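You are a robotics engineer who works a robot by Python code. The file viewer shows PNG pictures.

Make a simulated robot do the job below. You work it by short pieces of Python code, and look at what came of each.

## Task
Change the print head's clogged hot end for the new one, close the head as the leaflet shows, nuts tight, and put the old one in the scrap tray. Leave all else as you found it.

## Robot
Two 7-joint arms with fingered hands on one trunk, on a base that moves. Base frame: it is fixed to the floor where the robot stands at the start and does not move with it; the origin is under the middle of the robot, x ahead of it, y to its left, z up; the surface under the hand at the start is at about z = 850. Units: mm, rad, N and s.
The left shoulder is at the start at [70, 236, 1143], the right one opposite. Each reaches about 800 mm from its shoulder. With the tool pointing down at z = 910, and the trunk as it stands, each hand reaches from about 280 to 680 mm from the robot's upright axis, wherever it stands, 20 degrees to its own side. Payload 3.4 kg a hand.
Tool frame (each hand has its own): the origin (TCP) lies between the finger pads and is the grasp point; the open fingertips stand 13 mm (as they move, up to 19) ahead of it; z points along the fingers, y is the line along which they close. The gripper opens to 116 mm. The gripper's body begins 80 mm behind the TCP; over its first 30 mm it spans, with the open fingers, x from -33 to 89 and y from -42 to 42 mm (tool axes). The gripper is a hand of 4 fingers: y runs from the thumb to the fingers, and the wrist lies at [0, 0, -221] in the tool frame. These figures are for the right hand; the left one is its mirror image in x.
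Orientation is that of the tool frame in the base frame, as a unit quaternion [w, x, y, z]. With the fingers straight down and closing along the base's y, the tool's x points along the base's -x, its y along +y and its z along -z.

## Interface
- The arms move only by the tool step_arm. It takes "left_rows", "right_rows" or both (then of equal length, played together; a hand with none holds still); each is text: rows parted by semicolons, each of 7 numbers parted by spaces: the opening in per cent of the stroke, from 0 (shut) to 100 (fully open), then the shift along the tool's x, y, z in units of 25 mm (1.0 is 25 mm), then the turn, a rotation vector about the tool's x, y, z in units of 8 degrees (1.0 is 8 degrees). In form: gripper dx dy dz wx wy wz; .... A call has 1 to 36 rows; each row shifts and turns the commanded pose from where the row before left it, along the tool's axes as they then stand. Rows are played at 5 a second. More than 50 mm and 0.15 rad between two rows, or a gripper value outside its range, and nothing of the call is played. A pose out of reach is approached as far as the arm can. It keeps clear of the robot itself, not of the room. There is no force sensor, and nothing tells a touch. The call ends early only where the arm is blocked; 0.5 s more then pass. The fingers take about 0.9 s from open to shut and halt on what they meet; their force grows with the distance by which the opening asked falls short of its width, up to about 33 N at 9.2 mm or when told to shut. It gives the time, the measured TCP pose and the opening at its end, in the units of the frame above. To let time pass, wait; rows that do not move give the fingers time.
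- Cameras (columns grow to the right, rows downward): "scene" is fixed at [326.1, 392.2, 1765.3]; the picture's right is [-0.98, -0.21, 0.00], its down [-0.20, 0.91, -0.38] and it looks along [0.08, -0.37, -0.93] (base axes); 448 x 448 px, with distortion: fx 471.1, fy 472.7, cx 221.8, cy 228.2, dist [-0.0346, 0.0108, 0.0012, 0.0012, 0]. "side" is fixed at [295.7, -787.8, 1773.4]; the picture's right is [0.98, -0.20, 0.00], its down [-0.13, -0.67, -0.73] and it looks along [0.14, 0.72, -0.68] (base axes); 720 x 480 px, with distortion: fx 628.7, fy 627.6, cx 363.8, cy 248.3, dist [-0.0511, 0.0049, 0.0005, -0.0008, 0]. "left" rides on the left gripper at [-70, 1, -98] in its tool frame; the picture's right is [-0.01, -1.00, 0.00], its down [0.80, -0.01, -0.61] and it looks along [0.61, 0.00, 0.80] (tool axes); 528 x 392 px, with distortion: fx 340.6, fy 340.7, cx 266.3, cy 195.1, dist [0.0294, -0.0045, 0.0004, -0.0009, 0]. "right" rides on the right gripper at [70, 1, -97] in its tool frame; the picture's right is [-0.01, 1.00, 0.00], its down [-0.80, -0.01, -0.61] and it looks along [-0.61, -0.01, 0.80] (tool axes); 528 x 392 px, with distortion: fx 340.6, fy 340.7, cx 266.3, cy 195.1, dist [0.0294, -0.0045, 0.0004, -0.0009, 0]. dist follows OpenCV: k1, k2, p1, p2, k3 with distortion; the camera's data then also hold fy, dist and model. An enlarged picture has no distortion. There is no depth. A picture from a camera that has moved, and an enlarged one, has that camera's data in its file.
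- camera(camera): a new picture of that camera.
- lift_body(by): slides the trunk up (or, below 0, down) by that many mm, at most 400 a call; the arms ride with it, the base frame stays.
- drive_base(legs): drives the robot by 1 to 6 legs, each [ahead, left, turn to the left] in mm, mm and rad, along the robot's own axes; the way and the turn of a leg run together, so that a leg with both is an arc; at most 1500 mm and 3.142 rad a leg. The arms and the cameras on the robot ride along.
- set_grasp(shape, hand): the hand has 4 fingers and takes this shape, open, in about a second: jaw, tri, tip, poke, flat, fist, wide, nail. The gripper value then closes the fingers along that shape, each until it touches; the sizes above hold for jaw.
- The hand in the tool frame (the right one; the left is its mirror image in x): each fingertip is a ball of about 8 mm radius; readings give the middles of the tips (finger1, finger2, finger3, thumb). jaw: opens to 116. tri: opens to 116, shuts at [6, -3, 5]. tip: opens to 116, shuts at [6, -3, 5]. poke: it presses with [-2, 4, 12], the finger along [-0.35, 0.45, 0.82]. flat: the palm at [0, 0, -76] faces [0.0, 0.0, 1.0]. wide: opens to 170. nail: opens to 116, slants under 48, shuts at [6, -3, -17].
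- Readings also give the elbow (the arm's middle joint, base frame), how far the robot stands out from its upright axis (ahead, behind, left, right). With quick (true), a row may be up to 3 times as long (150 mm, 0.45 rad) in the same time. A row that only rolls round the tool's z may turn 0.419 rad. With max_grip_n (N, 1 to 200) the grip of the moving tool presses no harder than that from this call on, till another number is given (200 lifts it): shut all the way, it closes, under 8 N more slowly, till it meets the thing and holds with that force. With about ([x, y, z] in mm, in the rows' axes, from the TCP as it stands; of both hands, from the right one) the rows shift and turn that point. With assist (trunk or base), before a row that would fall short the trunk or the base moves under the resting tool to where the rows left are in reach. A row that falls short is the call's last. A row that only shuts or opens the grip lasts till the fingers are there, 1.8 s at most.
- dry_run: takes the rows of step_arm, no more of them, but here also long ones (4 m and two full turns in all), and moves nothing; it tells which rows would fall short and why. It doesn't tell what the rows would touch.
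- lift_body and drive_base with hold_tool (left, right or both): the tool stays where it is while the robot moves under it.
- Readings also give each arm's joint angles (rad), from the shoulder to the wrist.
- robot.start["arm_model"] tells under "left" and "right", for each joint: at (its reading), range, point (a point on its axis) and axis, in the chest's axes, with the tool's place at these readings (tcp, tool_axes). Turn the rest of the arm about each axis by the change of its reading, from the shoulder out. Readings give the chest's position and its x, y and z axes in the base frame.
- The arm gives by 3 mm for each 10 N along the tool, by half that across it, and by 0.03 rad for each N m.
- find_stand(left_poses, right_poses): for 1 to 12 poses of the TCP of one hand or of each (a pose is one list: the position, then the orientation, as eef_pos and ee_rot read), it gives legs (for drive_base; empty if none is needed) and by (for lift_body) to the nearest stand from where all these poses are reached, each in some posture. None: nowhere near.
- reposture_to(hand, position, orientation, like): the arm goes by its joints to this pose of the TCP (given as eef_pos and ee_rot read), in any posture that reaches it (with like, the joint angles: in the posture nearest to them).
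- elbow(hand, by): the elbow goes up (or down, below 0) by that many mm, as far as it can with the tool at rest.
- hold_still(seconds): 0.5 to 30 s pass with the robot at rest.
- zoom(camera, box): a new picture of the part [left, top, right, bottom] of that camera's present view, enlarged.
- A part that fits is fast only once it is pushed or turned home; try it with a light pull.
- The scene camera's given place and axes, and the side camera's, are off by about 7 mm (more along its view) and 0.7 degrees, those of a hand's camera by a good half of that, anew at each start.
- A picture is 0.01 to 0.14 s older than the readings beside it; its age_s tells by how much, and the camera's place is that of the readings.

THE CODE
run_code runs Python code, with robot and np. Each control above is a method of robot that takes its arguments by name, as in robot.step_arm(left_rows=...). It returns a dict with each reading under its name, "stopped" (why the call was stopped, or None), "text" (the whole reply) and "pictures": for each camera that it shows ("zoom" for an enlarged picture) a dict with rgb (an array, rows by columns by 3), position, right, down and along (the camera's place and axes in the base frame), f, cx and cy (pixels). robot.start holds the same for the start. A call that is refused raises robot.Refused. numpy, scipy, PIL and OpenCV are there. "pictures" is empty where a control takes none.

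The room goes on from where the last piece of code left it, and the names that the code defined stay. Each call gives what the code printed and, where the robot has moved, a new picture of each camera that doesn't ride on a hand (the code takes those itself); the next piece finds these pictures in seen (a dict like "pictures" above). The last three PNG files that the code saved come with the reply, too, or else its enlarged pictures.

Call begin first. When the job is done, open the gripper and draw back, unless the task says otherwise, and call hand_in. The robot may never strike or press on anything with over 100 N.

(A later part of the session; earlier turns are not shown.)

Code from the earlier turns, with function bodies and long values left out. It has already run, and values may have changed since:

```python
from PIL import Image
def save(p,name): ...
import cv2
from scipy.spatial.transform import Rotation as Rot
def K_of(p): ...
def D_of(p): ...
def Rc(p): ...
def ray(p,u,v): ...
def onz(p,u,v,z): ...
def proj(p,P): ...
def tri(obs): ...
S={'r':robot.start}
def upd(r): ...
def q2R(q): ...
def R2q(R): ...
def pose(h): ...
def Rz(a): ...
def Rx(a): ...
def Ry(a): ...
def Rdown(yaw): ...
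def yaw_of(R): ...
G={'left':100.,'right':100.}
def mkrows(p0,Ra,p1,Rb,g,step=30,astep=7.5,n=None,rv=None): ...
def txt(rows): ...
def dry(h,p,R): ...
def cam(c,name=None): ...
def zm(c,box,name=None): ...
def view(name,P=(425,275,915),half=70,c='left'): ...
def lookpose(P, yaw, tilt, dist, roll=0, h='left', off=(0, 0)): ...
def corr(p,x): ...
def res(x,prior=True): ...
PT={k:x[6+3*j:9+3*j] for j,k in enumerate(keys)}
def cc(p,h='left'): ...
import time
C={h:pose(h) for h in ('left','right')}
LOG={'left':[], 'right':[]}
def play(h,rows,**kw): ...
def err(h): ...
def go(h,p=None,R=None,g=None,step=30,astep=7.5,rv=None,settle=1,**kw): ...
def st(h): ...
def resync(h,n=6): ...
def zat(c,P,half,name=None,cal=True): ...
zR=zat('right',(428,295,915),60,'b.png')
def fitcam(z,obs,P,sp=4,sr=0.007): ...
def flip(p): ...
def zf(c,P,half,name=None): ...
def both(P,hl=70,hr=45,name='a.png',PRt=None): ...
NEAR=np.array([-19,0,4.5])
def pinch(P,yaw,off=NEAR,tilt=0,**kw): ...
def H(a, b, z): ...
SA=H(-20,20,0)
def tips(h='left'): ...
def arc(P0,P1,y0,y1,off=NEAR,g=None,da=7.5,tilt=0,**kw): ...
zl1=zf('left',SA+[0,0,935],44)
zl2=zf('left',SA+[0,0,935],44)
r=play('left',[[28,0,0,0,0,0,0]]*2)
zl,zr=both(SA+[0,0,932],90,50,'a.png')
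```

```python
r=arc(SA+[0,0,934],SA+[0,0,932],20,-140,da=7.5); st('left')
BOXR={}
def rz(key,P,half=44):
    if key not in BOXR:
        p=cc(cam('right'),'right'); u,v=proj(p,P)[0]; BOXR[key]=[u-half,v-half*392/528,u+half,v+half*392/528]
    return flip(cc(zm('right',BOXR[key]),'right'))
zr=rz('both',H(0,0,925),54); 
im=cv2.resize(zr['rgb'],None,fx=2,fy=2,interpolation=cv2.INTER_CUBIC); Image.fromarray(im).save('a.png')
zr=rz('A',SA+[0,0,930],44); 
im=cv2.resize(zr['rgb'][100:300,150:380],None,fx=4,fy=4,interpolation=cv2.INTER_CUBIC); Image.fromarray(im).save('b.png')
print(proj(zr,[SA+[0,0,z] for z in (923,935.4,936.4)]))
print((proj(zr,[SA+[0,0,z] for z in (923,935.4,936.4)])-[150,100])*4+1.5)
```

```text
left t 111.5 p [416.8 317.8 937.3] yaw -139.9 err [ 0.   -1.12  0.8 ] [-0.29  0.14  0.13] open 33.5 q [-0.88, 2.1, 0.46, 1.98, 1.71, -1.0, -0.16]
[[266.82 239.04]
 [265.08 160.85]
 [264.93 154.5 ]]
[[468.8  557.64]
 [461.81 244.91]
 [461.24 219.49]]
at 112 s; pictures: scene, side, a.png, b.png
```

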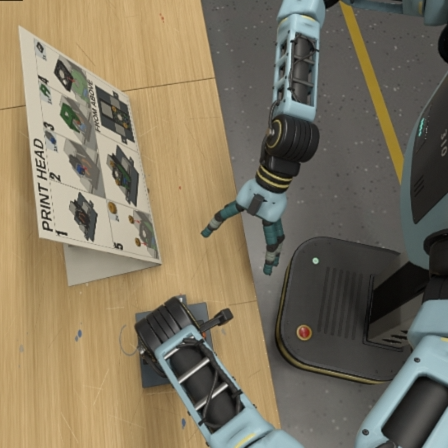

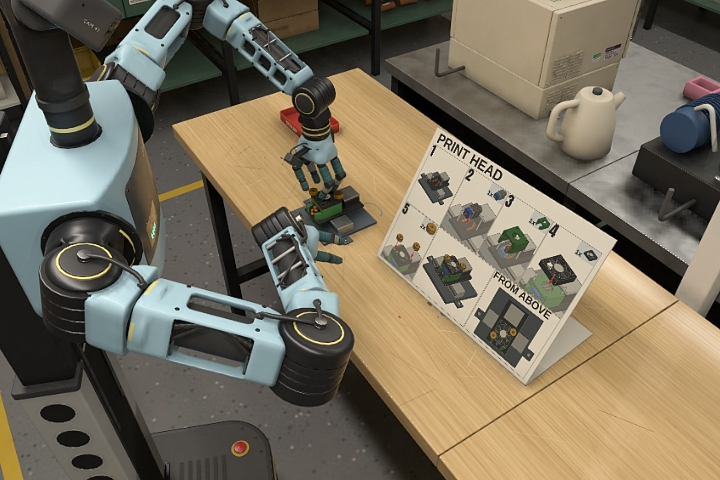

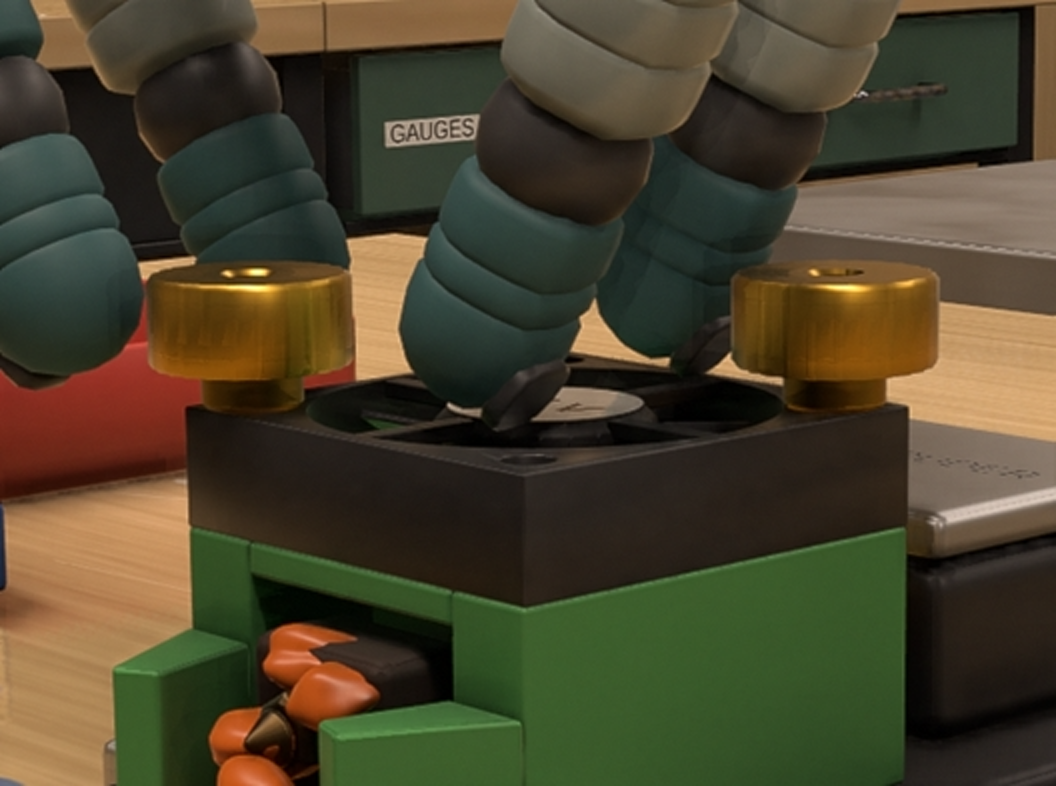

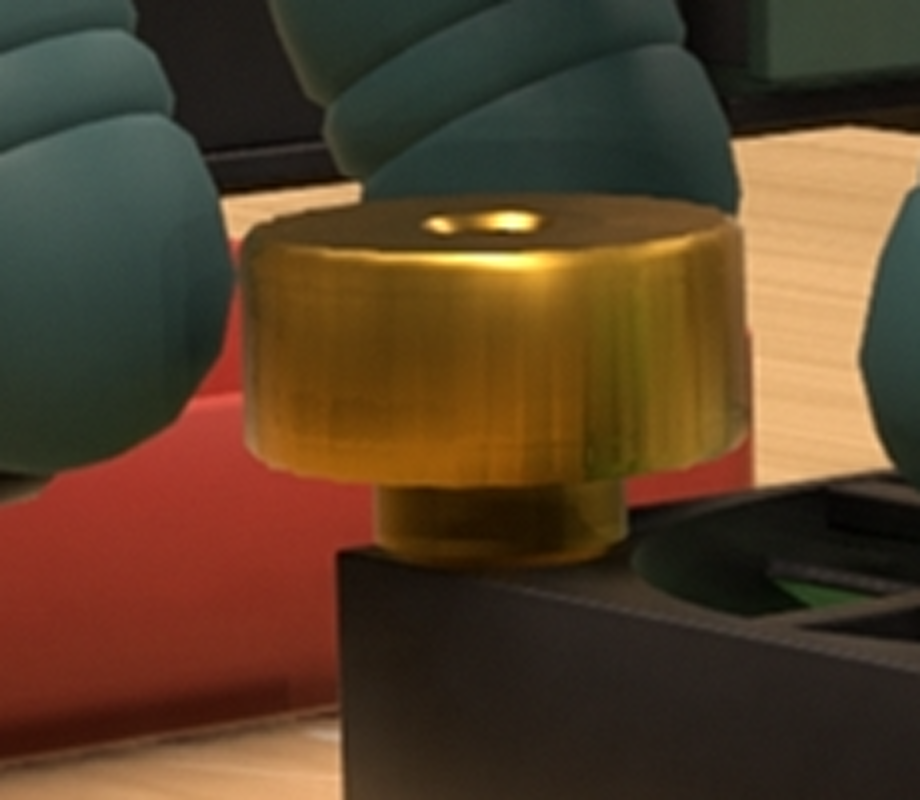

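```python
REF=flip(zR['raw'])   # both nuts tight, as found
def warp_to(z,ref):
    s=ref['f']/z['f']; M=np.array([[s,0,ref['cx']-s*z['cx']],[0,s,ref['cy']-s*z['cy']]])
    return cv2.warpAffine(z['rgb'],M,(528,393),flags=cv2.INTER_CUBIC)
def match(a,b,box,m=(8,45)):
    x0,y0,x1,y1=box; t=a[y0:y1,x0:x1].astype('f4'); X0=max(0,x0-m[0]);Y0=max(0,y0-m[1])
    r=cv2.matchTemplate(b[Y0:y1+m[0],X0:x1+m[0]].astype('f4'),t,cv2.TM_CCOEFF_NORMED)
    _,mx,_,(i,j)=cv2.minMaxLoc(r)
    def sub(l,c,rr): return 0.5*(l-rr)/(l-2*c+rr)
    dx=sub(*r[j,i-1:i+2]) if 0<i<r.shape[1]-1 else 0; dy=sub(*r[j-1:j+2,i]) if 0<j<r.shape[0]-1 else 0
    return X0+i+dx-x0,Y0+j+dy-y0,mx
def rise(show=None):
    z=rz('both',H(0,0,925),54); b=warp_to(z,REF); a=REF['rgb']
    f=match(a,b,(170,235,300,290),(12,12)); A=match(a,b,(62,116,135,158)); B=match(a,b,(324,116,398,158))
    k=322/REF['f']
    if show: Image.fromarray(cv2.resize(z['rgb'],None,fx=2,fy=2,interpolation=cv2.INTER_CUBIC)).save(show)
    out=[(f[1]-A[1])*k,(f[1]-B[1])*k]
    print('rise A %.2f (%.2f) B %.2f (%.2f) fan shift %.2f %.2f (%.2f)'%(out[0],A[2],out[1],B[2],f[0]*k,f[1]*k,f[2])); return out
save(REF,'b.png')
rise()
def stroke(Sx,z0,z1,y0,y1,gopen=28,back=True,grip=200):
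    pinch(Sx+[0,0,z0],y0)
    play('left',[[0,0,0,0,0,0,0]]*2,max_grip_n=grip); a=S['r']['left_fingertips']
    arc(Sx+[0,0,z0],Sx+[0,0,z1],y0,y1,da=6); st('left'); print('   ',a[0],a[3],S['r']['left_fingertips'][0],S['r']['left_fingertips'][3])
    if back:
        play('left',[[gopen,0,0,0,0,0,0]]*2)
        arc(Sx+[0,0,z1+1.5],Sx+[0,0,z1],y1,y0)
for i in range(2):
    stroke(SA,931.7+0.3*i,932+0.3*i,-140,20); rise('a.png')
```

```text
rise A 0.31 (0.90) B 0.14 (0.89) fan shift 0.46 1.00 (0.98)
left t 119.8 p [383.6 302.3 934.4] yaw 20.7 err [-0.79  2.09 -2.1 ] [0.17 0.38 0.73] open 10.8 q [-0.77, 2.14, 0.33, 2.14, 1.67, -0.94, 2.78]
    [-19.0, 12.6, 4.9] [-17.6, -15.6, 4.3] [-19.0, 12.6, 4.9] [-18.7, -15.9, 3.0]
rise A 0.58 (0.90) B 0.11 (0.91) fan shift 0.47 0.99 (0.98)
left t 134.8 p [387.7 303.6 934.8] yaw 20.6 err [ 3.31  3.39 -2.  ] [ 0.25 -0.07  0.62] open 15.5 q [-0.75, 2.14, 0.32, 2.14, 1.68, -0.93, 2.77]
    [-18.9, 11.7, 4.3] [-17.2, -15.8, 2.9] [-19.2, 12.2, 3.7] [-18.7, -14.9, 3.0]
STOPPED stopped in row 17 (left hand): the arm was blocked; the commanded pose is now the measured one time_s: 140.2
left_eef_pos: [401.7, 331.1, 937.1]
left_ee_rot: [-0.01, 0.688, 0.726, 0.007]
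left_opening: 32.5
left_shape: jaw
left_fingertips: [[-19.0, 25.5, 5.7], [18.9, 23.9, 4.1], [19.1, -23.9, 5.0], [-18.5, -24.1, 3.8]]
left_joint angles: [-0.775, 2.054, 0.353, 2.037, 1.672, -1.014, 0.763]
left_elbow: [185.1, 475.4, 1320.9]
right_eef_pos: [360.5, 111.0, 944.0]
right_ee_rot: [0.294, -0.536, 0.
Traceback (most recent call last):
  File "code22", line 30, in <module>
    stroke(SA,931.7+0.3*i,932+0.3*i,-140,20); rise('a.png')
    ~~~~~~^^^^^^^^^^^^^^^^^^^^^^^^^^^^^^^^^^
  File "code22", line 28, in stroke
    arc(Sx+[0,0,z1+1.5],Sx+[0,0,z1],y1,y0)
    ~~~^^^^^^^^^^^^^^^^^^^^^^^^^^^^^^^^^^^
  File "code19", line 10, in arc
    return play('left',rows+[[g,0,0,0,0,0,0]],**kw)
  File "code14", line 13, in play
    print('STOPPED',r['stopped'],r['text'][:400]); C[h]=pose(h); LOG[h]=[]; raise RuntimeError('stopped')
                                                                            ^^^^^^^^^^^^^^^^^^^^^^^^^^^^^
RuntimeError: stopped
at 140 s; pictures: scene, side, b.png, a.png
```

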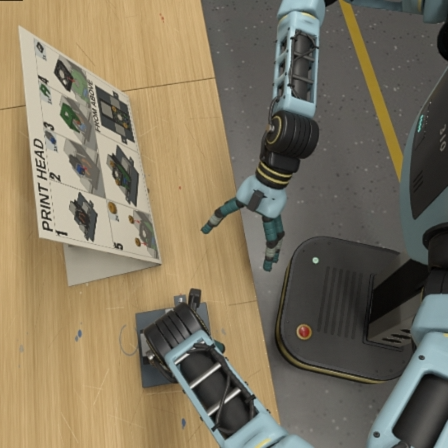

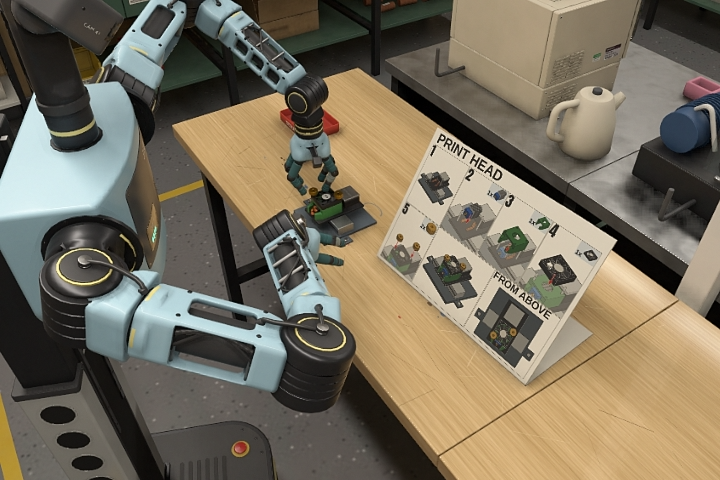

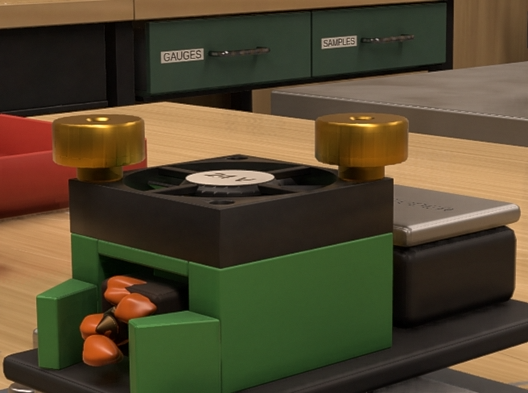

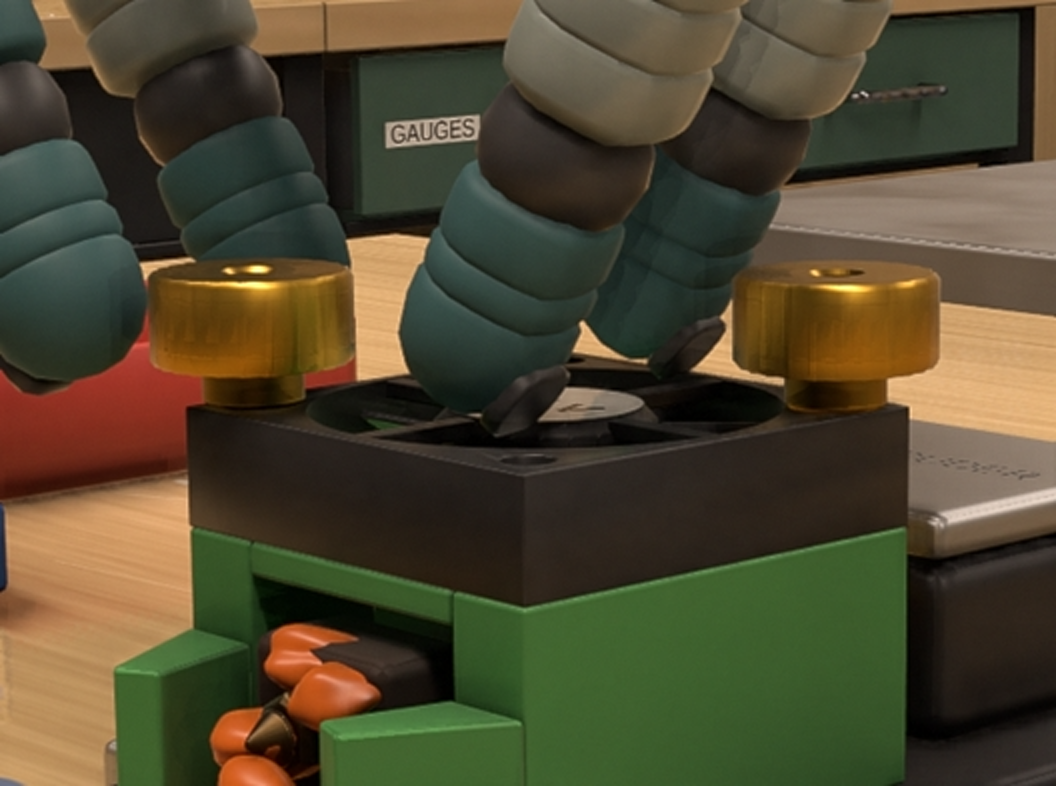

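```python
print(S['r']['text']); print(tips())
zl,zr=both(SA+[0,0,932],110,54,'a.png')
rise('b.png')
```

```text
time_s: 140.2
left_eef_pos: [401.7, 331.1, 937.1]
left_ee_rot: [-0.01, 0.688, 0.726, 0.007]
left_opening: 32.5
left_shape: jaw
left_fingertips: [[-19.0, 25.5, 5.7], [18.9, 23.9, 4.1], [19.1, -23.9, 5.0], [-18.5, -24.1, 3.8]]
left_joint angles: [-0.775, 2.054, 0.353, 2.037, 1.672, -1.014, 0.763]
left_elbow: [185.1, 475.4, 1320.9]
right_eef_pos: [360.5, 111.0, 944.0]
right_ee_rot: [0.294, -0.536, 0.764, 0.207]
right_opening: 115.9
right_shape: jaw
right_fingertips: [[19.0, 65.7, 5.0], [-18.9, 67.2, 4.4], [-18.9, -66.1, 5.2], [17.9, -65.3, 4.6]]
right_joint angles: [1.307, 0.426, -1.782, 2.073, 0.752, -0.792, -0.88]
right_elbow: [317.5, -328.5, 1169.2]
left joints allow a turn about the tool's z of: [3.665, -2.269]
trunk travel left (down, up): [-749.0, 191.0]
robot x, y, heading: [-3.7, 0.0, -0.008]
stands out: [463.0, 263.0, 547.0, 387.0]
chest position: [3.2, -3.5, 1242.0]
chest axes: [[1.0, -0.0012, -0.0027], [0.0013, 1.0, 0.0024], [0.0027, -0.0024, 1.0]]
stopped in row 17 (left hand): the arm was blocked; the commanded pose is now the measured one
[[428.15 313.64 930.85]
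 [424.53 351.35 933.37]
 [376.79 349.   932.65]
 [378.61 311.43 932.94]]
rise A 0.33 (0.71) B -0.33 (0.74) fan shift -2.58 0.86 (0.99)
at 140 s; pictures: a.png, b.png
```

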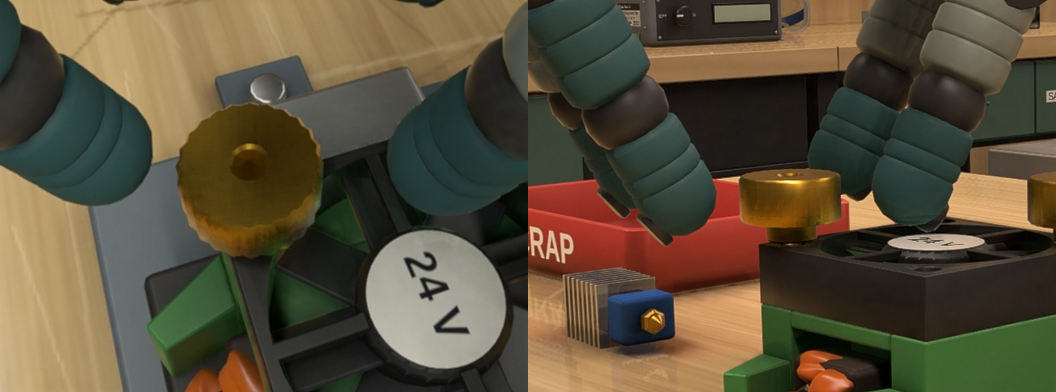

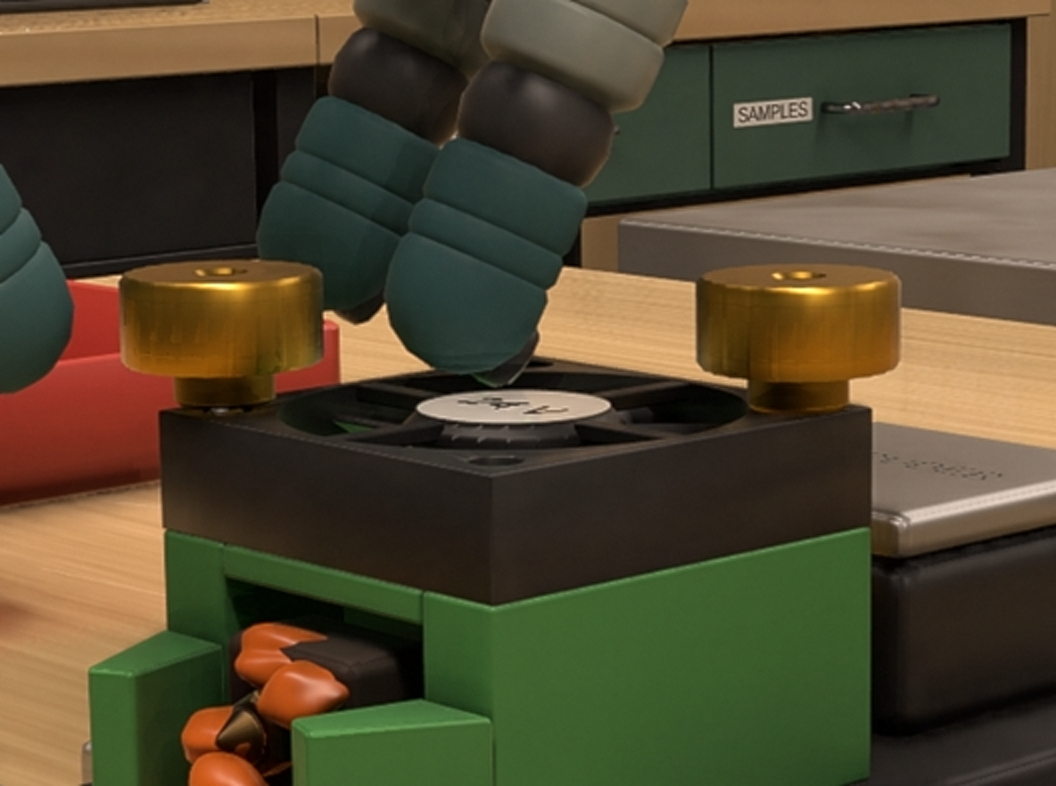

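```python
p,R=C['left']; go('left',p+[0,0,25],step=8)
LOG['left']=[]
W=[]
for yaw in (-90,-140,-200,-260,-200,-140,-80,-20,15):
    pinch(H(0,0,965),yaw); st('left')
    if yaw in(-260,-140,15) and len(W)<3: W.append(zat('left',H(0,0,925),120))
Image.fromarray(np.hstack([w['rgb'][:392] for w in W])).save('a.png')
for w in W: print({k:np.round(proj(w,P)[0]).tolist() for k,P in PT.items()})
```

```text
left t 142.5 p [427.7 319.8 968.4] yaw -90.0 err [-0.4   5.55 -1.1 ] [-0.08  0.08 -0.  ] open 33.3 q [-0.78, 2.13, 0.45, 1.96, 1.8, -1.06, 0.66]
left t 144.5 p [442.4 313.3 966.9] yaw -140.0 err [-0.25  5.84 -2.6 ] [-0.22 -0.08 -0.01] open 33.3 q [-0.87, 2.14, 0.55, 1.91, 1.8, -1.08, -0.21]
left t 146.8 p [444.8 294.5 967.6] yaw 160.0 err [-1.15  5.75 -1.9 ] [-0.15 -0.21 -0.04] open 33.3 q [-0.9, 2.19, 0.59, 1.92, 1.81, -1.07, -1.2]
left t 149.0 p [430.2 282.1 967.9] yaw 100.1 err [-1.2   5.56 -1.6 ] [-0.09  0.07  0.14] open 33.3 q [-0.91, 2.16, 0.61, 1.98, 1.77, -1.09, -2.18]
left t 151.2 p [443.6 295.5 967.9] yaw 159.9 err [-2.35  6.75 -1.6 ] [-0.34  0.06 -0.15] open 33.3 q [-0.88, 2.21, 0.55, 1.91, 1.84, -1.05, -1.22]
left t 153.6 p [441.3 313.5 967.8] yaw -139.8 err [-1.35  6.04 -1.7 ] [-0.25  0.03  0.24] open 33.3 q [-0.8, 2.22, 0.44, 1.91, 1.88, -1.0, -0.23]
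left t 155.6 p [424.3 319.5 969. ] yaw -79.6 err [-0.5   5.54 -0.5 ] [-0.24 -0.1   0.39] open 33.3 q [-0.67, 2.26, 0.27, 1.98, 1.93, -0.92, 0.8]
left t 157.8 p [409.6 308.2 968.4] yaw -19.7 err [-0.65  6.45 -1.1 ] [-0.45  0.08  0.3 ] open 33.3 q [-0.63, 2.3, 0.22, 2.05, 1.94, -0.87, 1.89]
left t 159.4 p [410.3 297.  967.4] yaw 15.2 err [ 0.55  6.67 -2.1 ] [-0.39  0.3   0.17] open 33.3 q [-0.64, 2.35, 0.24, 2.06, 1.96, -0.85, 2.53]
{'A': [410.0, 143.0], 'B': [131.0, 277.0], 'L': [265.0, 189.0], 'hFR': [191.0, 44.0], 'hBL': [324.0, 305.0]}
{'A': [134.0, 134.0], 'B': [380.0, 292.0], 'L': [264.0, 190.0], 'hFR': [192.0, 292.0], 'hBL': [352.0, 69.0]}
{'A': [411.0, 136.0], 'B': [130.0, 271.0], 'L': [265.0, 182.0], 'hFR': [190.0, 36.0], 'hBL': [323.0, 301.0]}
at 159 s; pictures: scene, side, a.png
```

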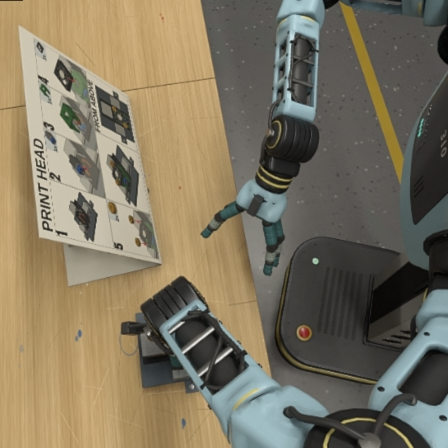

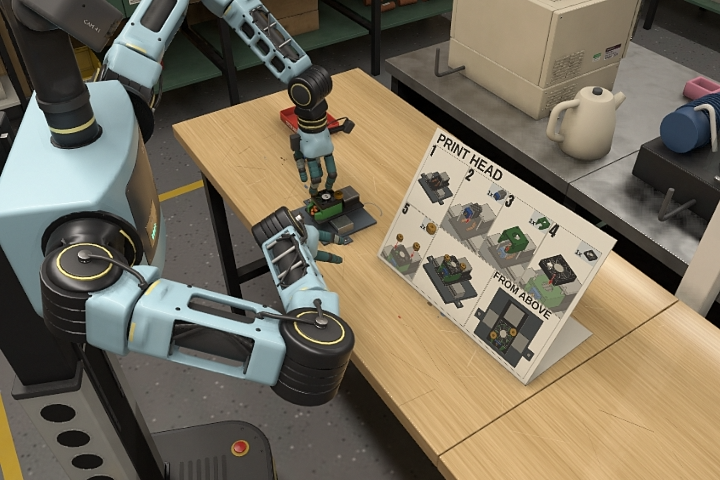

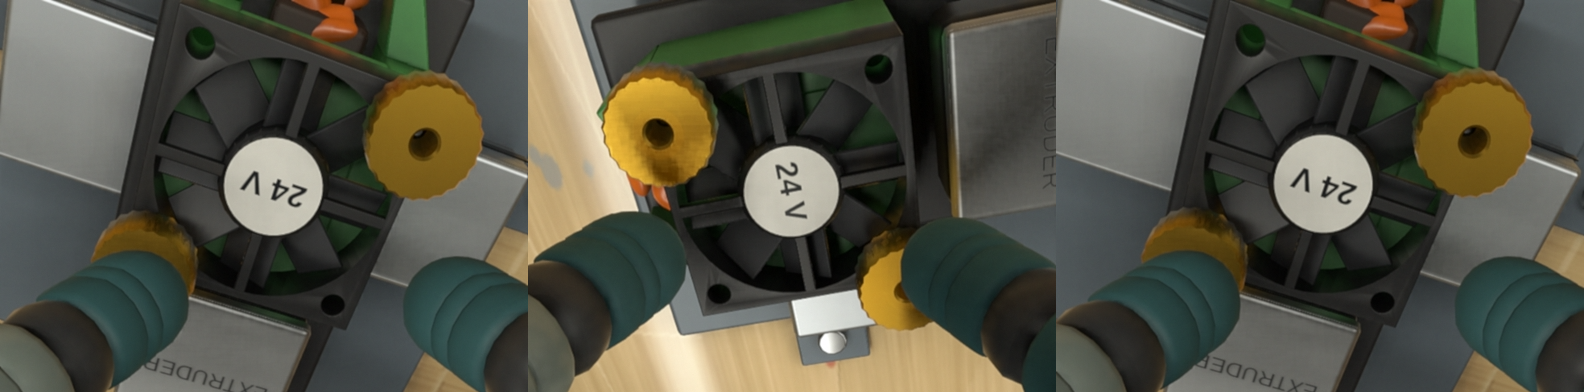

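```python
resync('left',9)
def stroke(Sx,z0,z1,y0,y1,gopen=28,back=True,grip=15,zb=7,verbose=True,off=NEAR):
    pinch(Sx+[0,0,z0],y0,step=5,off=off); e0=err('left')[0]
    play('left',[[0,0,0,0,0,0,0]]*2,max_grip_n=grip); a=S['r']['left_fingertips']
    arc(Sx+[0,0,z0],Sx+[0,0,z1],y0,y1,da=6,off=off); e1,w1=err('left'); b=S['r']['left_fingertips']
    if verbose: print('t %.0f e0'%S['r']['time_s'],e0,'e1',e1,np.degrees(w1),a[0],a[3],b[0],b[3])
    if back:
        play('left',[[gopen,0,0,0,0,0,0]]*2)
        pinch(Sx+[0,0,z1+zb],y1,settle=0,off=off)
        arc(Sx+[0,0,z1+zb],Sx+[0,0,z1+zb],y1,y0,off=off)
pinch(SA+[0,0,965],-60); pinch(SA+[0,0,960],-140); pinch(SA+[0,0,942],-140,step=8); st('left')
rA=rise()[0]
t0=time.time()
for i in range(2):
    stroke(SA,933.3+0.3*i,933.6+0.3*i,-140,20); rise('b.png')
print(time.time()-t0)
pinch(SA+[0,0,934],-140); st('left')
zl,zr=both(SA+[0,0,932],90,50,'a.png')
```

```text
resync [-0.81  6.02 -1.58] [-0.24  0.03  0.12]
left t 165.7 p [416.5 320.  944.8] yaw -140.1 err [-0.3   1.08 -1.7 ] [-0.   -0.   -0.12] open 33.3 q [-0.81, 2.13, 0.41, 2.0, 1.75, -1.0, -0.17]
rise A 1.08 (0.91) B 0.24 (0.93) fan shift 1.53 1.28 (0.99)
t 174 e0 [ 0.5   0.68 -0.9 ] e1 [-1.19  2.79 -2.3 ] [0.07 0.25 0.39] [-19.3, 15.6, 3.8] [-17.9, -17.5, 4.4] [-18.1, 13.4, 4.1] [-17.9, -15.0, 3.6]
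rise A 1.40 (0.86) B 0.26 (0.89) fan shift 1.43 1.23 (0.99)
t 190 e0 [-0.7   0.08 -0.1 ] e1 [-0.29  0.59 -0.6 ] [-0.02  0.11  0.62] [-19.2, 16.2, 4.6] [-17.3, -17.9, 5.1] [-19.1, 15.5, 4.3] [-19.4, -15.4, 4.4]
rise A 1.68 (0.88) B 0.24 (0.92) fan shift 1.42 1.25 (0.99)
51.67001819610596
left t 197.4 p [415.8 318.  937.7] yaw -139.9 err [-1.   -0.92 -0.8 ] [-0.22 -0.08  0.13] open 32.4 q [-0.84, 2.13, 0.42, 2.0, 1.73, -0.98, -0.15]
at 197 s; pictures: scene, side, b.png, a.png
```

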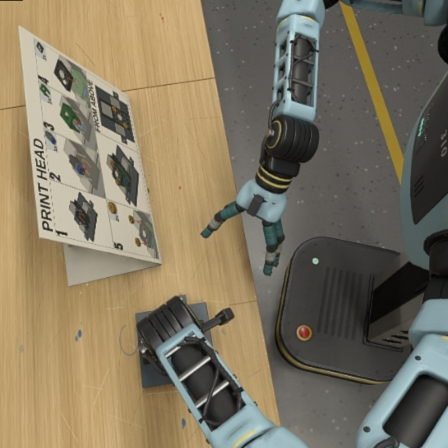

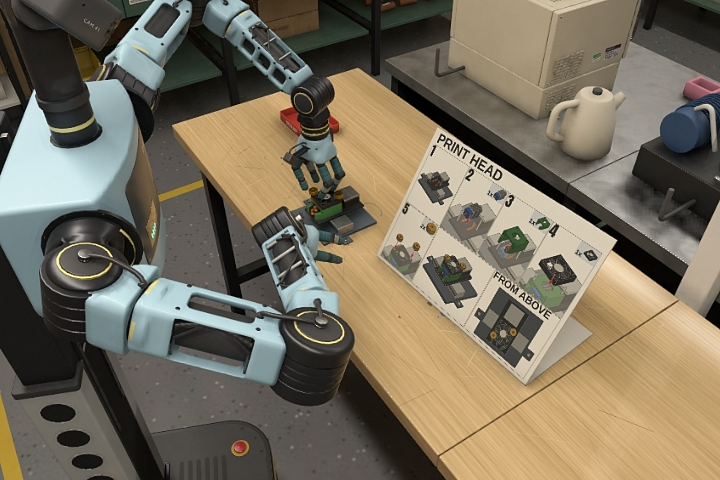

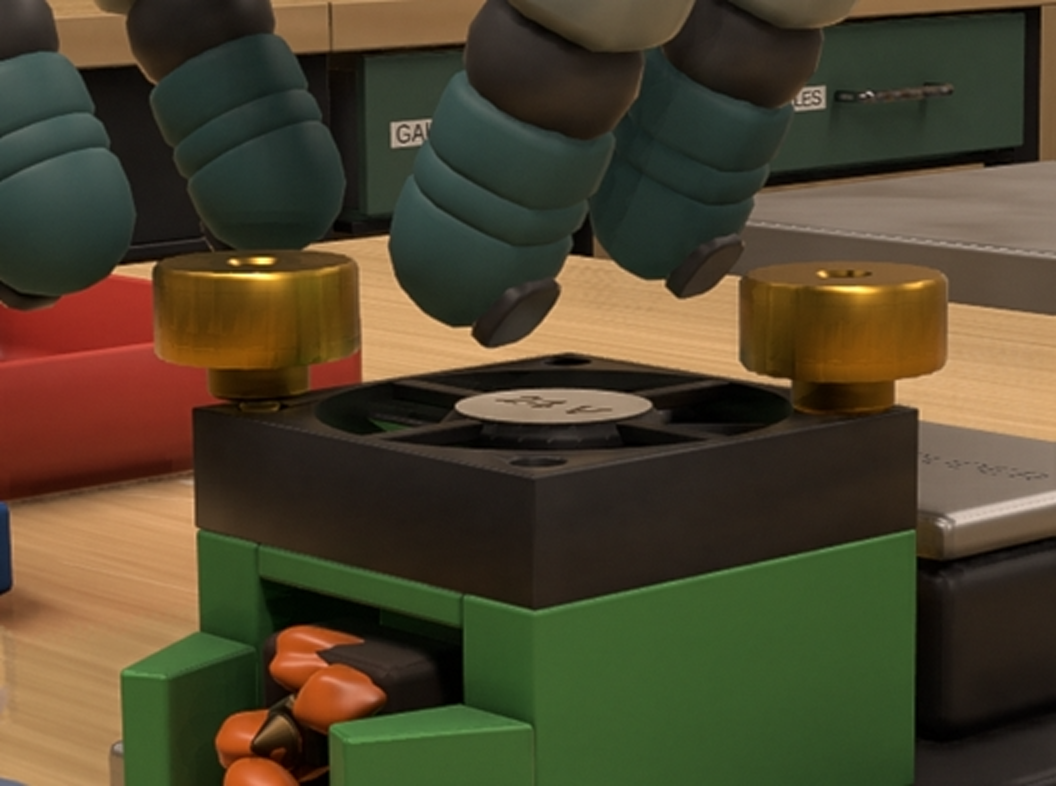

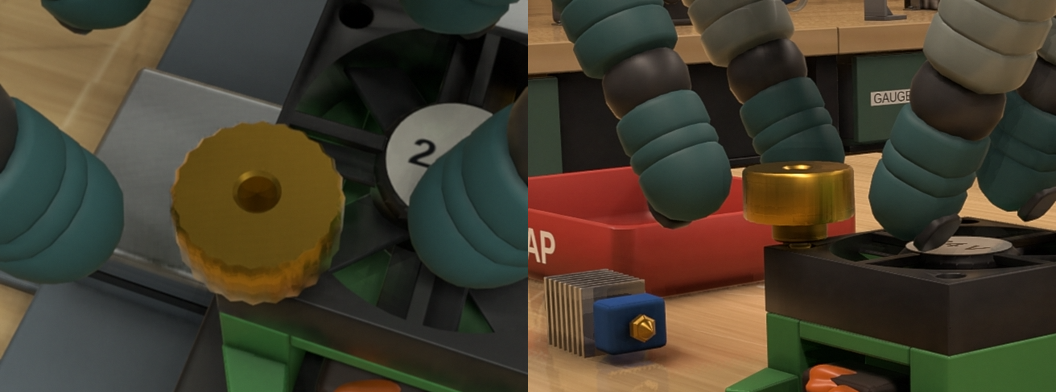

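```python
LB=[195,75,375,209]
def pull(Sx,z,yaw,dz=2.5,off=NEAR):
    a=zm('left',LB); pa=pose('left')[0]
    pinch(Sx+[0,0,z+dz],yaw,off=off)
    b=zm('left',LB); pb=pose('left')[0]
    ca=cc(a); u,v=proj(ca,Sx+[0,0,z+3])[0]; u=int(u);v=int(v)
    n=match(a['rgb'],b['rgb'],(u-45,v-45,u+45,v+45),(14,24))
    f=match(a['rgb'],b['rgb'],(40,26,490,85),(14,24))
    Image.fromarray(np.hstack([a['rgb'],b['rgb']])).save('c.png')
    print('   pull: nut %.1f %.1f (%.2f) back %.1f %.1f (%.2f) dz %.1f'%(*n,*f,pb[2]-pa[2]))
    return n,f
def unscrew(Sx,idx,y0,y1,n,base=933.0,off=NEAR):
    for i in range(n):
        r=RISE[idx]; z=base+r
        stroke(Sx,z,z+0.3,y0,y1,back=False,off=off)
        nn,f=pull(Sx,z+0.3,y1,off=off)
        if abs(f[1]-nn[1])>4: print('FREE?'); return True
        pinch(Sx+[0,0,z+0.3],y1,off=off,settle=0)
        play('left',[[28,0,0,0,0,0,0]]*2)
        pinch(Sx+[0,0,z+7],y1,settle=0,off=off); arc(Sx+[0,0,z+7],Sx+[0,0,z+7],y1,y0,off=off)
        q=rise('b.png'); RISE[idx]=q[idx]-0.24
        if RISE[idx]-r<0.15 or RISE[idx]-r>0.7: print('odd rise'); return False
RISE=[1.44,0]
unscrew(SA,0,-140,20,2)
```

```text
t 205 e0 [-0.6  -1.22 -1.14] e1 [-0.79  0.79 -0.94] [-0.11 -0.02  0.87] [-19.6, 14.9, 4.0] [-18.7, -17.9, 4.2] [-19.6, 14.9, 4.0] [-18.8, -14.5, 3.5]
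   pull: nut 1.6 -7.2 (0.99) back 1.4 -6.1 (1.00) dz -0.7
rise A 2.00 (0.87) B 0.28 (0.89) fan shift 1.27 1.20 (0.98)
t 222 e0 [-1.4  -1.52 -1.86] e1 [ 1.71  1.79 -1.96] [ 0.49 -0.15  1.09] [-19.1, 14.6, 4.2] [-19.2, -17.7, 5.0] [-19.1, 14.6, 4.2] [-19.2, -15.7, 4.7]
   pull: nut 0.5 -6.8 (0.99) back -0.3 -6.2 (1.00) dz 1.3
rise A 2.31 (0.88) B 0.26 (0.90) fan shift 1.35 1.22 (0.98)
at 230 s; pictures: scene, side, c.png, b.png
```

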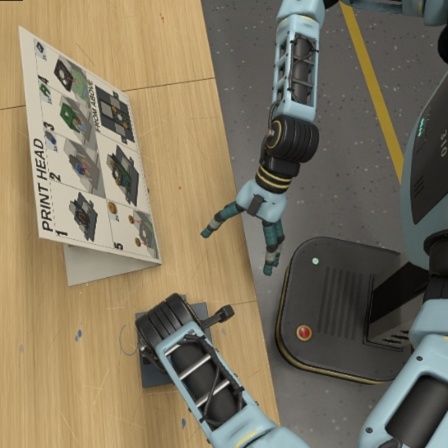

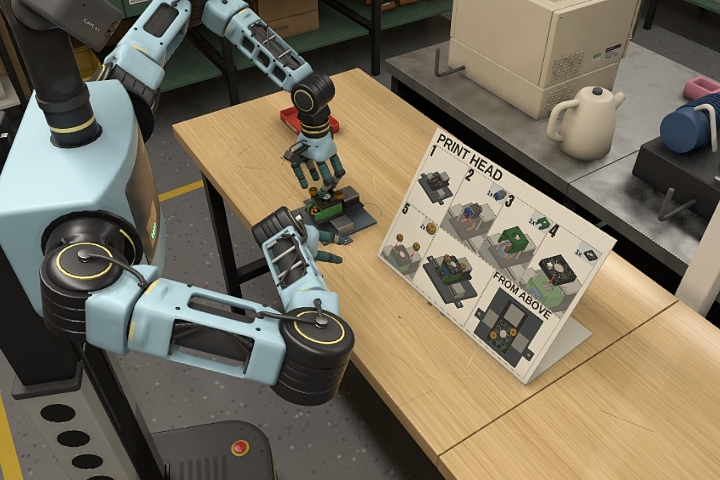

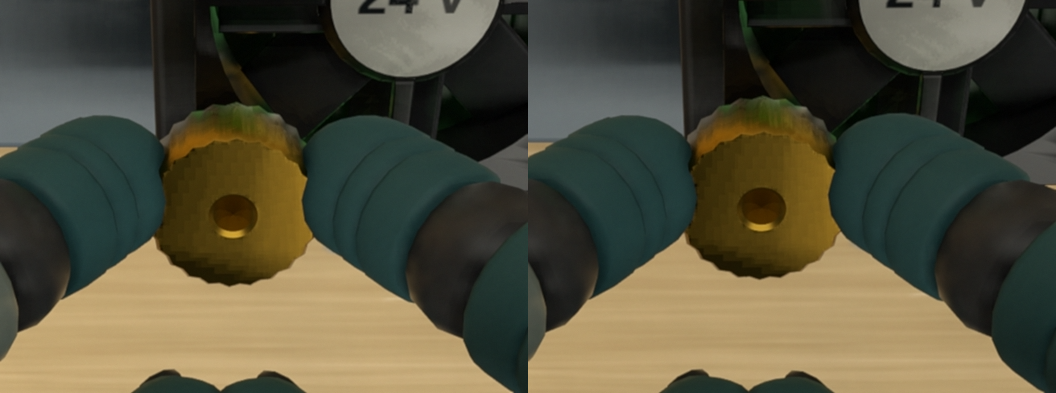

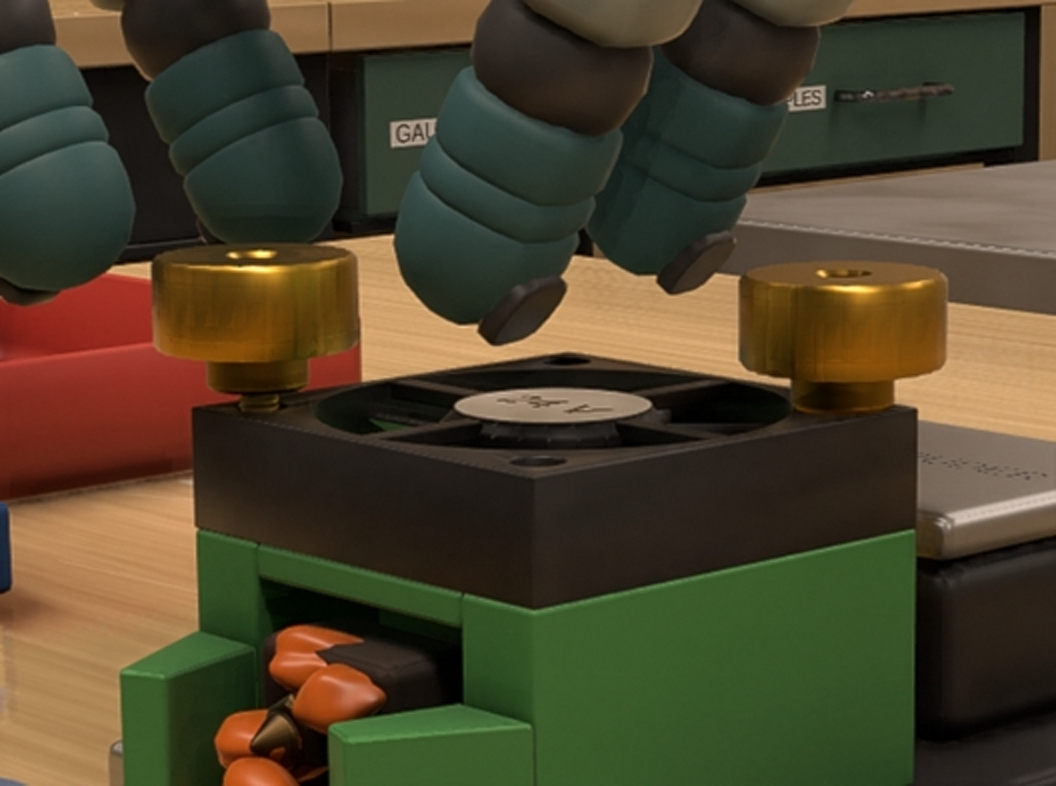

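```python
unscrew(SA,0,-140,20,6,base=932.8)
```

```text
t 239 e0 [-1.9  -3.32 -1.07] e1 [ 1.91  1.19 -2.97] [0.45 0.08 1.09] [-18.5, 14.2, 3.8] [-18.8, -18.8, 4.6] [-18.4, 13.6, 4.6] [-19.4, -15.5, 3.3]
   pull: nut -0.6 -5.7 (0.99) back -1.1 -4.8 (1.00) dz 1.9
rise A 2.66 (0.83) B 0.25 (0.92) fan shift 1.51 1.26 (0.99)
t 256 e0 [-2.2  -3.02 -1.82] e1 [ 1.81  0.09 -1.52] [ 0.25 -0.07  1.32] [-18.3, 12.0, 4.1] [-19.0, -17.6, 3.7] [-18.7, 16.5, 6.1] [-18.9, -12.8, 3.0]
   pull: nut -0.7 -5.1 (0.99) back -1.4 -4.3 (1.00) dz 0.4
rise A 2.96 (0.87) B 0.27 (0.89) fan shift 1.33 1.22 (0.98)
t 274 e0 [-1.8  -4.22 -1.72] e1 [12.01  1.89 -0.32] [ 0.54 -1.07  1.09] [-19.2, 13.7, 4.1] [-19.1, -20.7, 4.0] [-18.6, 3.1, 3.3] [-19.1, -4.4, -0.1]
   pull: nut -3.8 -2.5 (0.98) back -5.7 -3.7 (1.00) dz -0.7
rise A 2.95 (0.85) B 0.26 (0.90) fan shift 1.30 1.16 (0.98)
odd rise
at 282 s; pictures: scene, side, c.png, b.png
```

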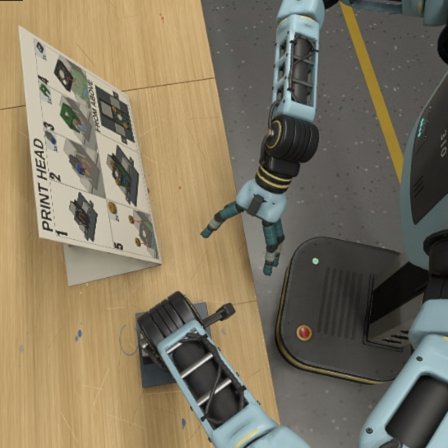

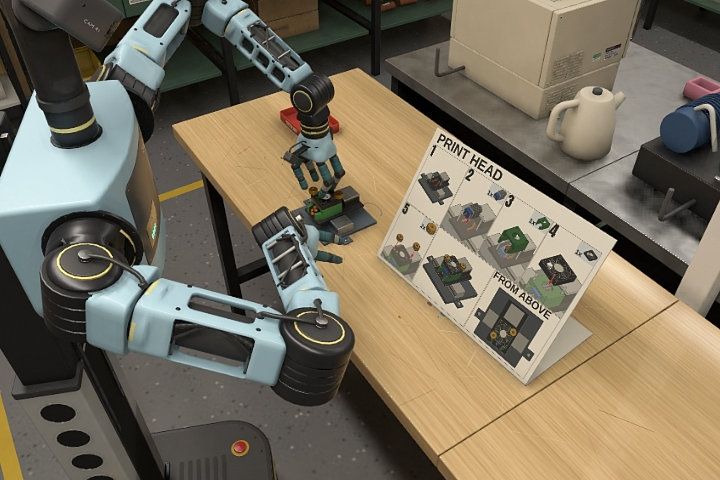

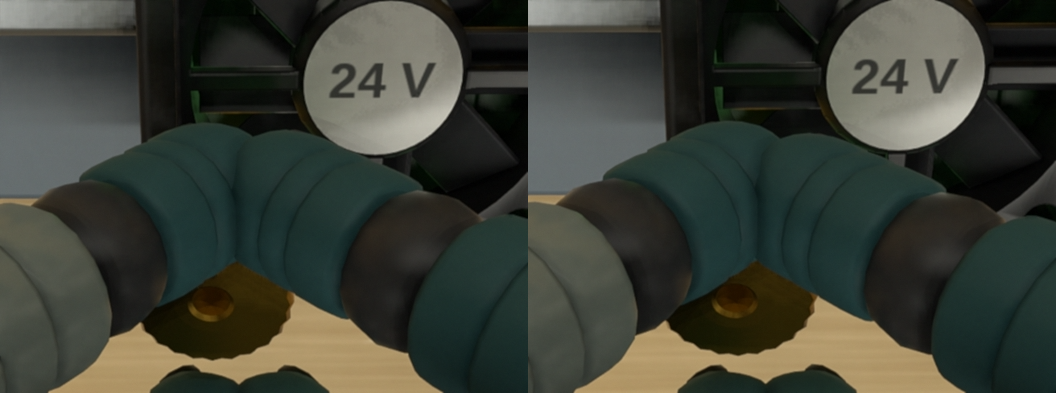

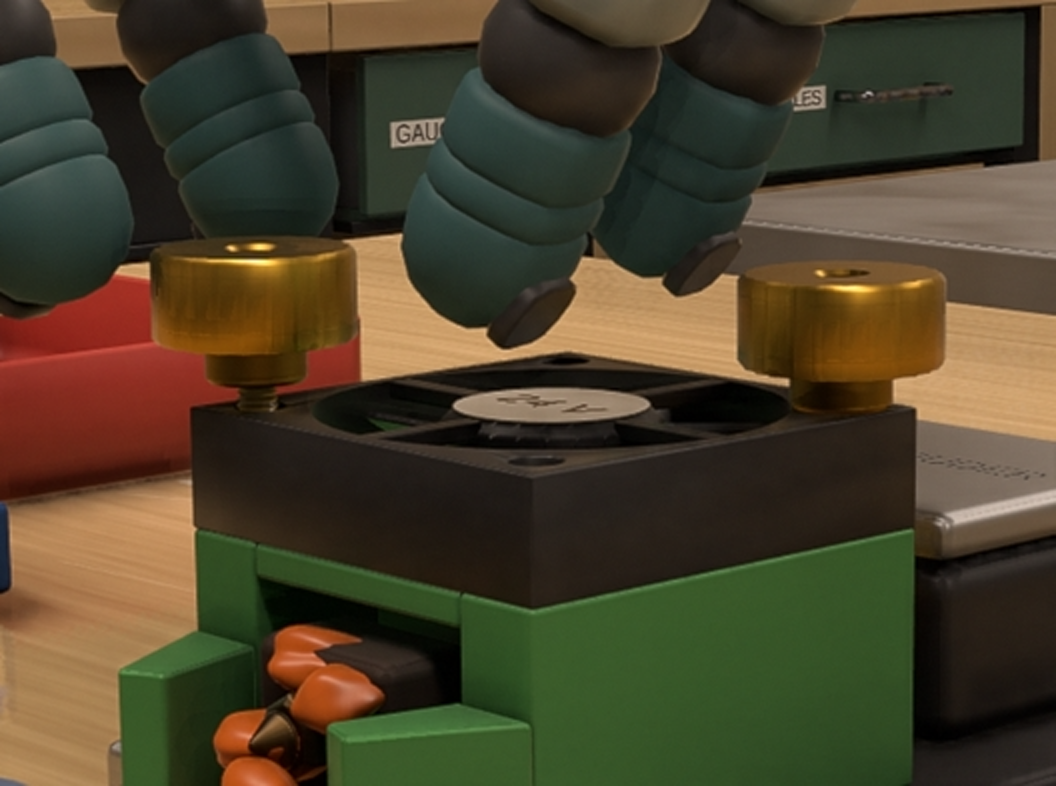

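```python
def sync(h='left',gain=0.7,rg=0.5):
    e,w=err(h); p,R=C[h]; C[h]=(p+gain*e,Rot.from_rotvec(rg*w).as_matrix()@R); return e
def stroke(Sx,z0,z1,y0,y1,gopen=28,back=True,grip=15,zb=7,verbose=True,off=NEAR):
    ea=sync(gain=0.85); pinch(Sx+[0,0,z0+3],y0,step=5,off=off); eb=sync(gain=0.5)
    pinch(Sx+[0,0,z0],y0,step=5,off=off); e0=err('left')[0]
    if np.linalg.norm(e0)>1.6:
        sync(gain=0.5); pinch(Sx+[0,0,z0],y0,step=5,off=off); e0=err('left')[0]
    play('left',[[0,0,0,0,0,0,0]]*2,max_grip_n=grip); a=S['r']['left_fingertips']; ec=err('left')[0]
    arc(Sx+[0,0,z0],Sx+[0,0,z1],y0,y1,da=6,off=off); e1,w1=err('left'); b=S['r']['left_fingertips']
    if verbose: print('t %.0f ea'%S['r']['time_s'],ea,'e0',e0,'ec',ec,'e1',e1,'tips y',a[0][1],a[3][1],b[0][1],b[3][1])
    if back:
        play('left',[[gopen,0,0,0,0,0,0]]*2)
        pinch(Sx+[0,0,z1+zb],y1,settle=0,off=off)
        arc(Sx+[0,0,z1+zb],Sx+[0,0,z1+zb],y1,y0,off=off)
print(S['r']['text'])
unscrew(SA,0,-140,20,3,base=932.3)
```

```text
time_s: 282.0
left_eef_pos: [414.8, 313.9, 944.0]
left_ee_rot: [0.001, 0.936, 0.353, 0.001]
left_opening: 31.1
left_shape: jaw
left_fingertips: [[-19.3, 25.7, 4.9], [18.9, 23.6, 5.0], [18.6, -24.3, 5.5], [-18.8, -23.5, 4.9]]
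left_joint angles: [-0.831, 2.121, 0.436, 2.014, 1.726, -1.002, -0.117]
left_elbow: [200.1, 464.0, 1324.8]
right_eef_pos: [360.2, 116.3, 945.6]
right_ee_rot: [0.293, -0.536, 0.764, 0.206]
right_opening: 115.9
right_shape: jaw
right_fingertips: [[19.0, 65.7, 5.0], [-18.9, 67.2, 4.4], [-18.9, -66.1, 5.2], [17.9, -65.3, 4.6]]
right_joint angles: [1.306, 0.428, -1.782, 2.073, 0.75, -0.792, -0.88]
right_elbow: [319.0, -322.4, 1168.6]
left joints allow a turn about the tool's z of: [2.793, -3.316]
trunk travel left (down, up): [-749.0, 191.0]
robot x, y, heading: [-1.3, 1.9, 0.001]
stands out: [476.0, 263.0, 542.0, 384.0]
chest position: [3.3, 1.3, 1242.2]
chest axes: [[1.0, 0.0016, -0.0026], [-0.0016, 1.0, -0.001], [0.0026, 0.001, 1.0]]
t 292 ea [-2.   -5.02 -3.02] e0 [ 0.3   1.38 -0.61] ec [ 0.6   1.08 -0.71] e1 [ 0.21  1.79 -0.51] tips y 15.4 -16.8 14.5 -14.8
   pull: nut 1.4 1.7 (0.91) back -1.9 -10.3 (0.99) dz 2.1
FREE?
at 293 s; pictures: scene, side, c.png
```

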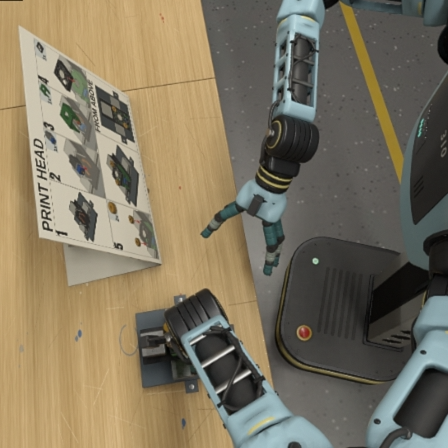

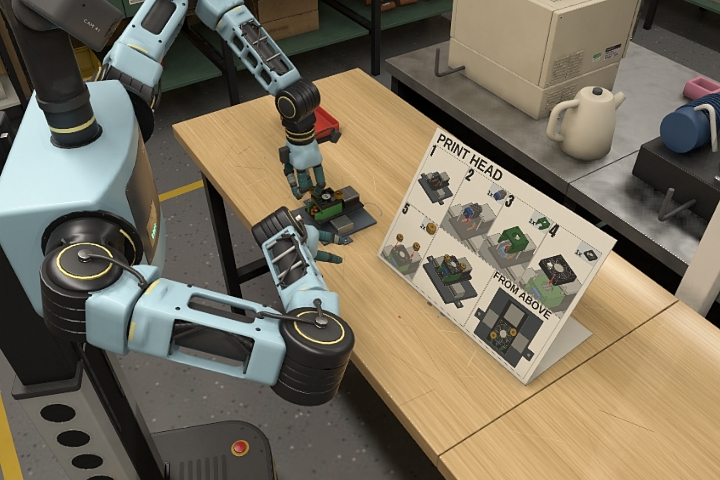

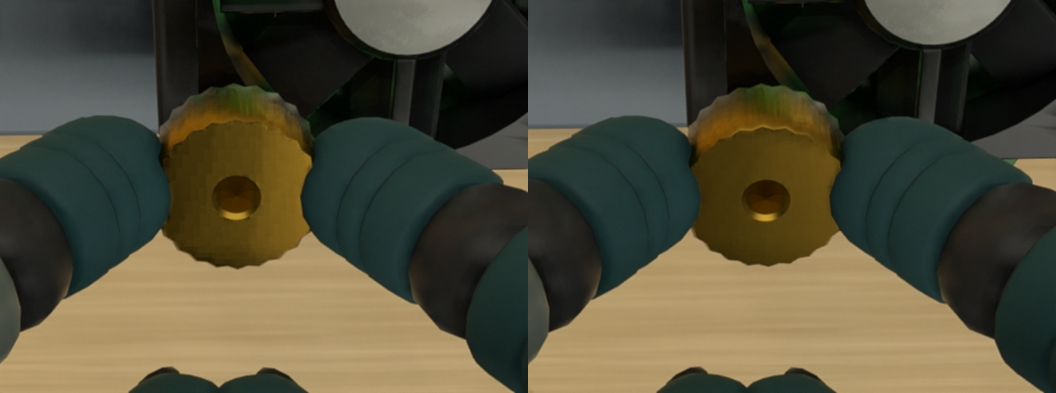

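```python
pinch(SA+[0,0,942],20,step=2); st('left')
z1=zf('left',SA+[0,0,944],70)
pinch(SA+[0,0,955],20,step=4); st('left')
arc(SA+[0,0,955],SA+[0,0,955],20,-110); st('left')
zl,zr=both(SA+[0,0,950],80,50,'a.png',PRt=SA+[0,0,940]); save(z1,'b.png')
```

```text
left t 294.2 p [383.4 298.5 945.4] yaw 20.3 err [-0.99 -1.71 -1.1 ] [0.11 0.02 0.28] open 9.9 q [-0.68, 2.19, 0.26, 2.15, 1.74, -0.9, 2.74]
left t 295.6 p [384.2 300.5 958.3] yaw 20.1 err [-0.19  0.29 -1.2 ] [0.11 0.02 0.15] open 9.9 q [-0.64, 2.18, 0.26, 2.16, 1.76, -0.94, 2.72]
left t 299.8 p [409.3 324.1 958.7] yaw -109.8 err [ 0.56 -0.46 -0.8 ] [-0.    0.    0.21] open 9.8 q [-0.74, 2.07, 0.39, 2.04, 1.74, -1.05, 0.35]
at 300 s; pictures: scene, side, a.png, b.png
```

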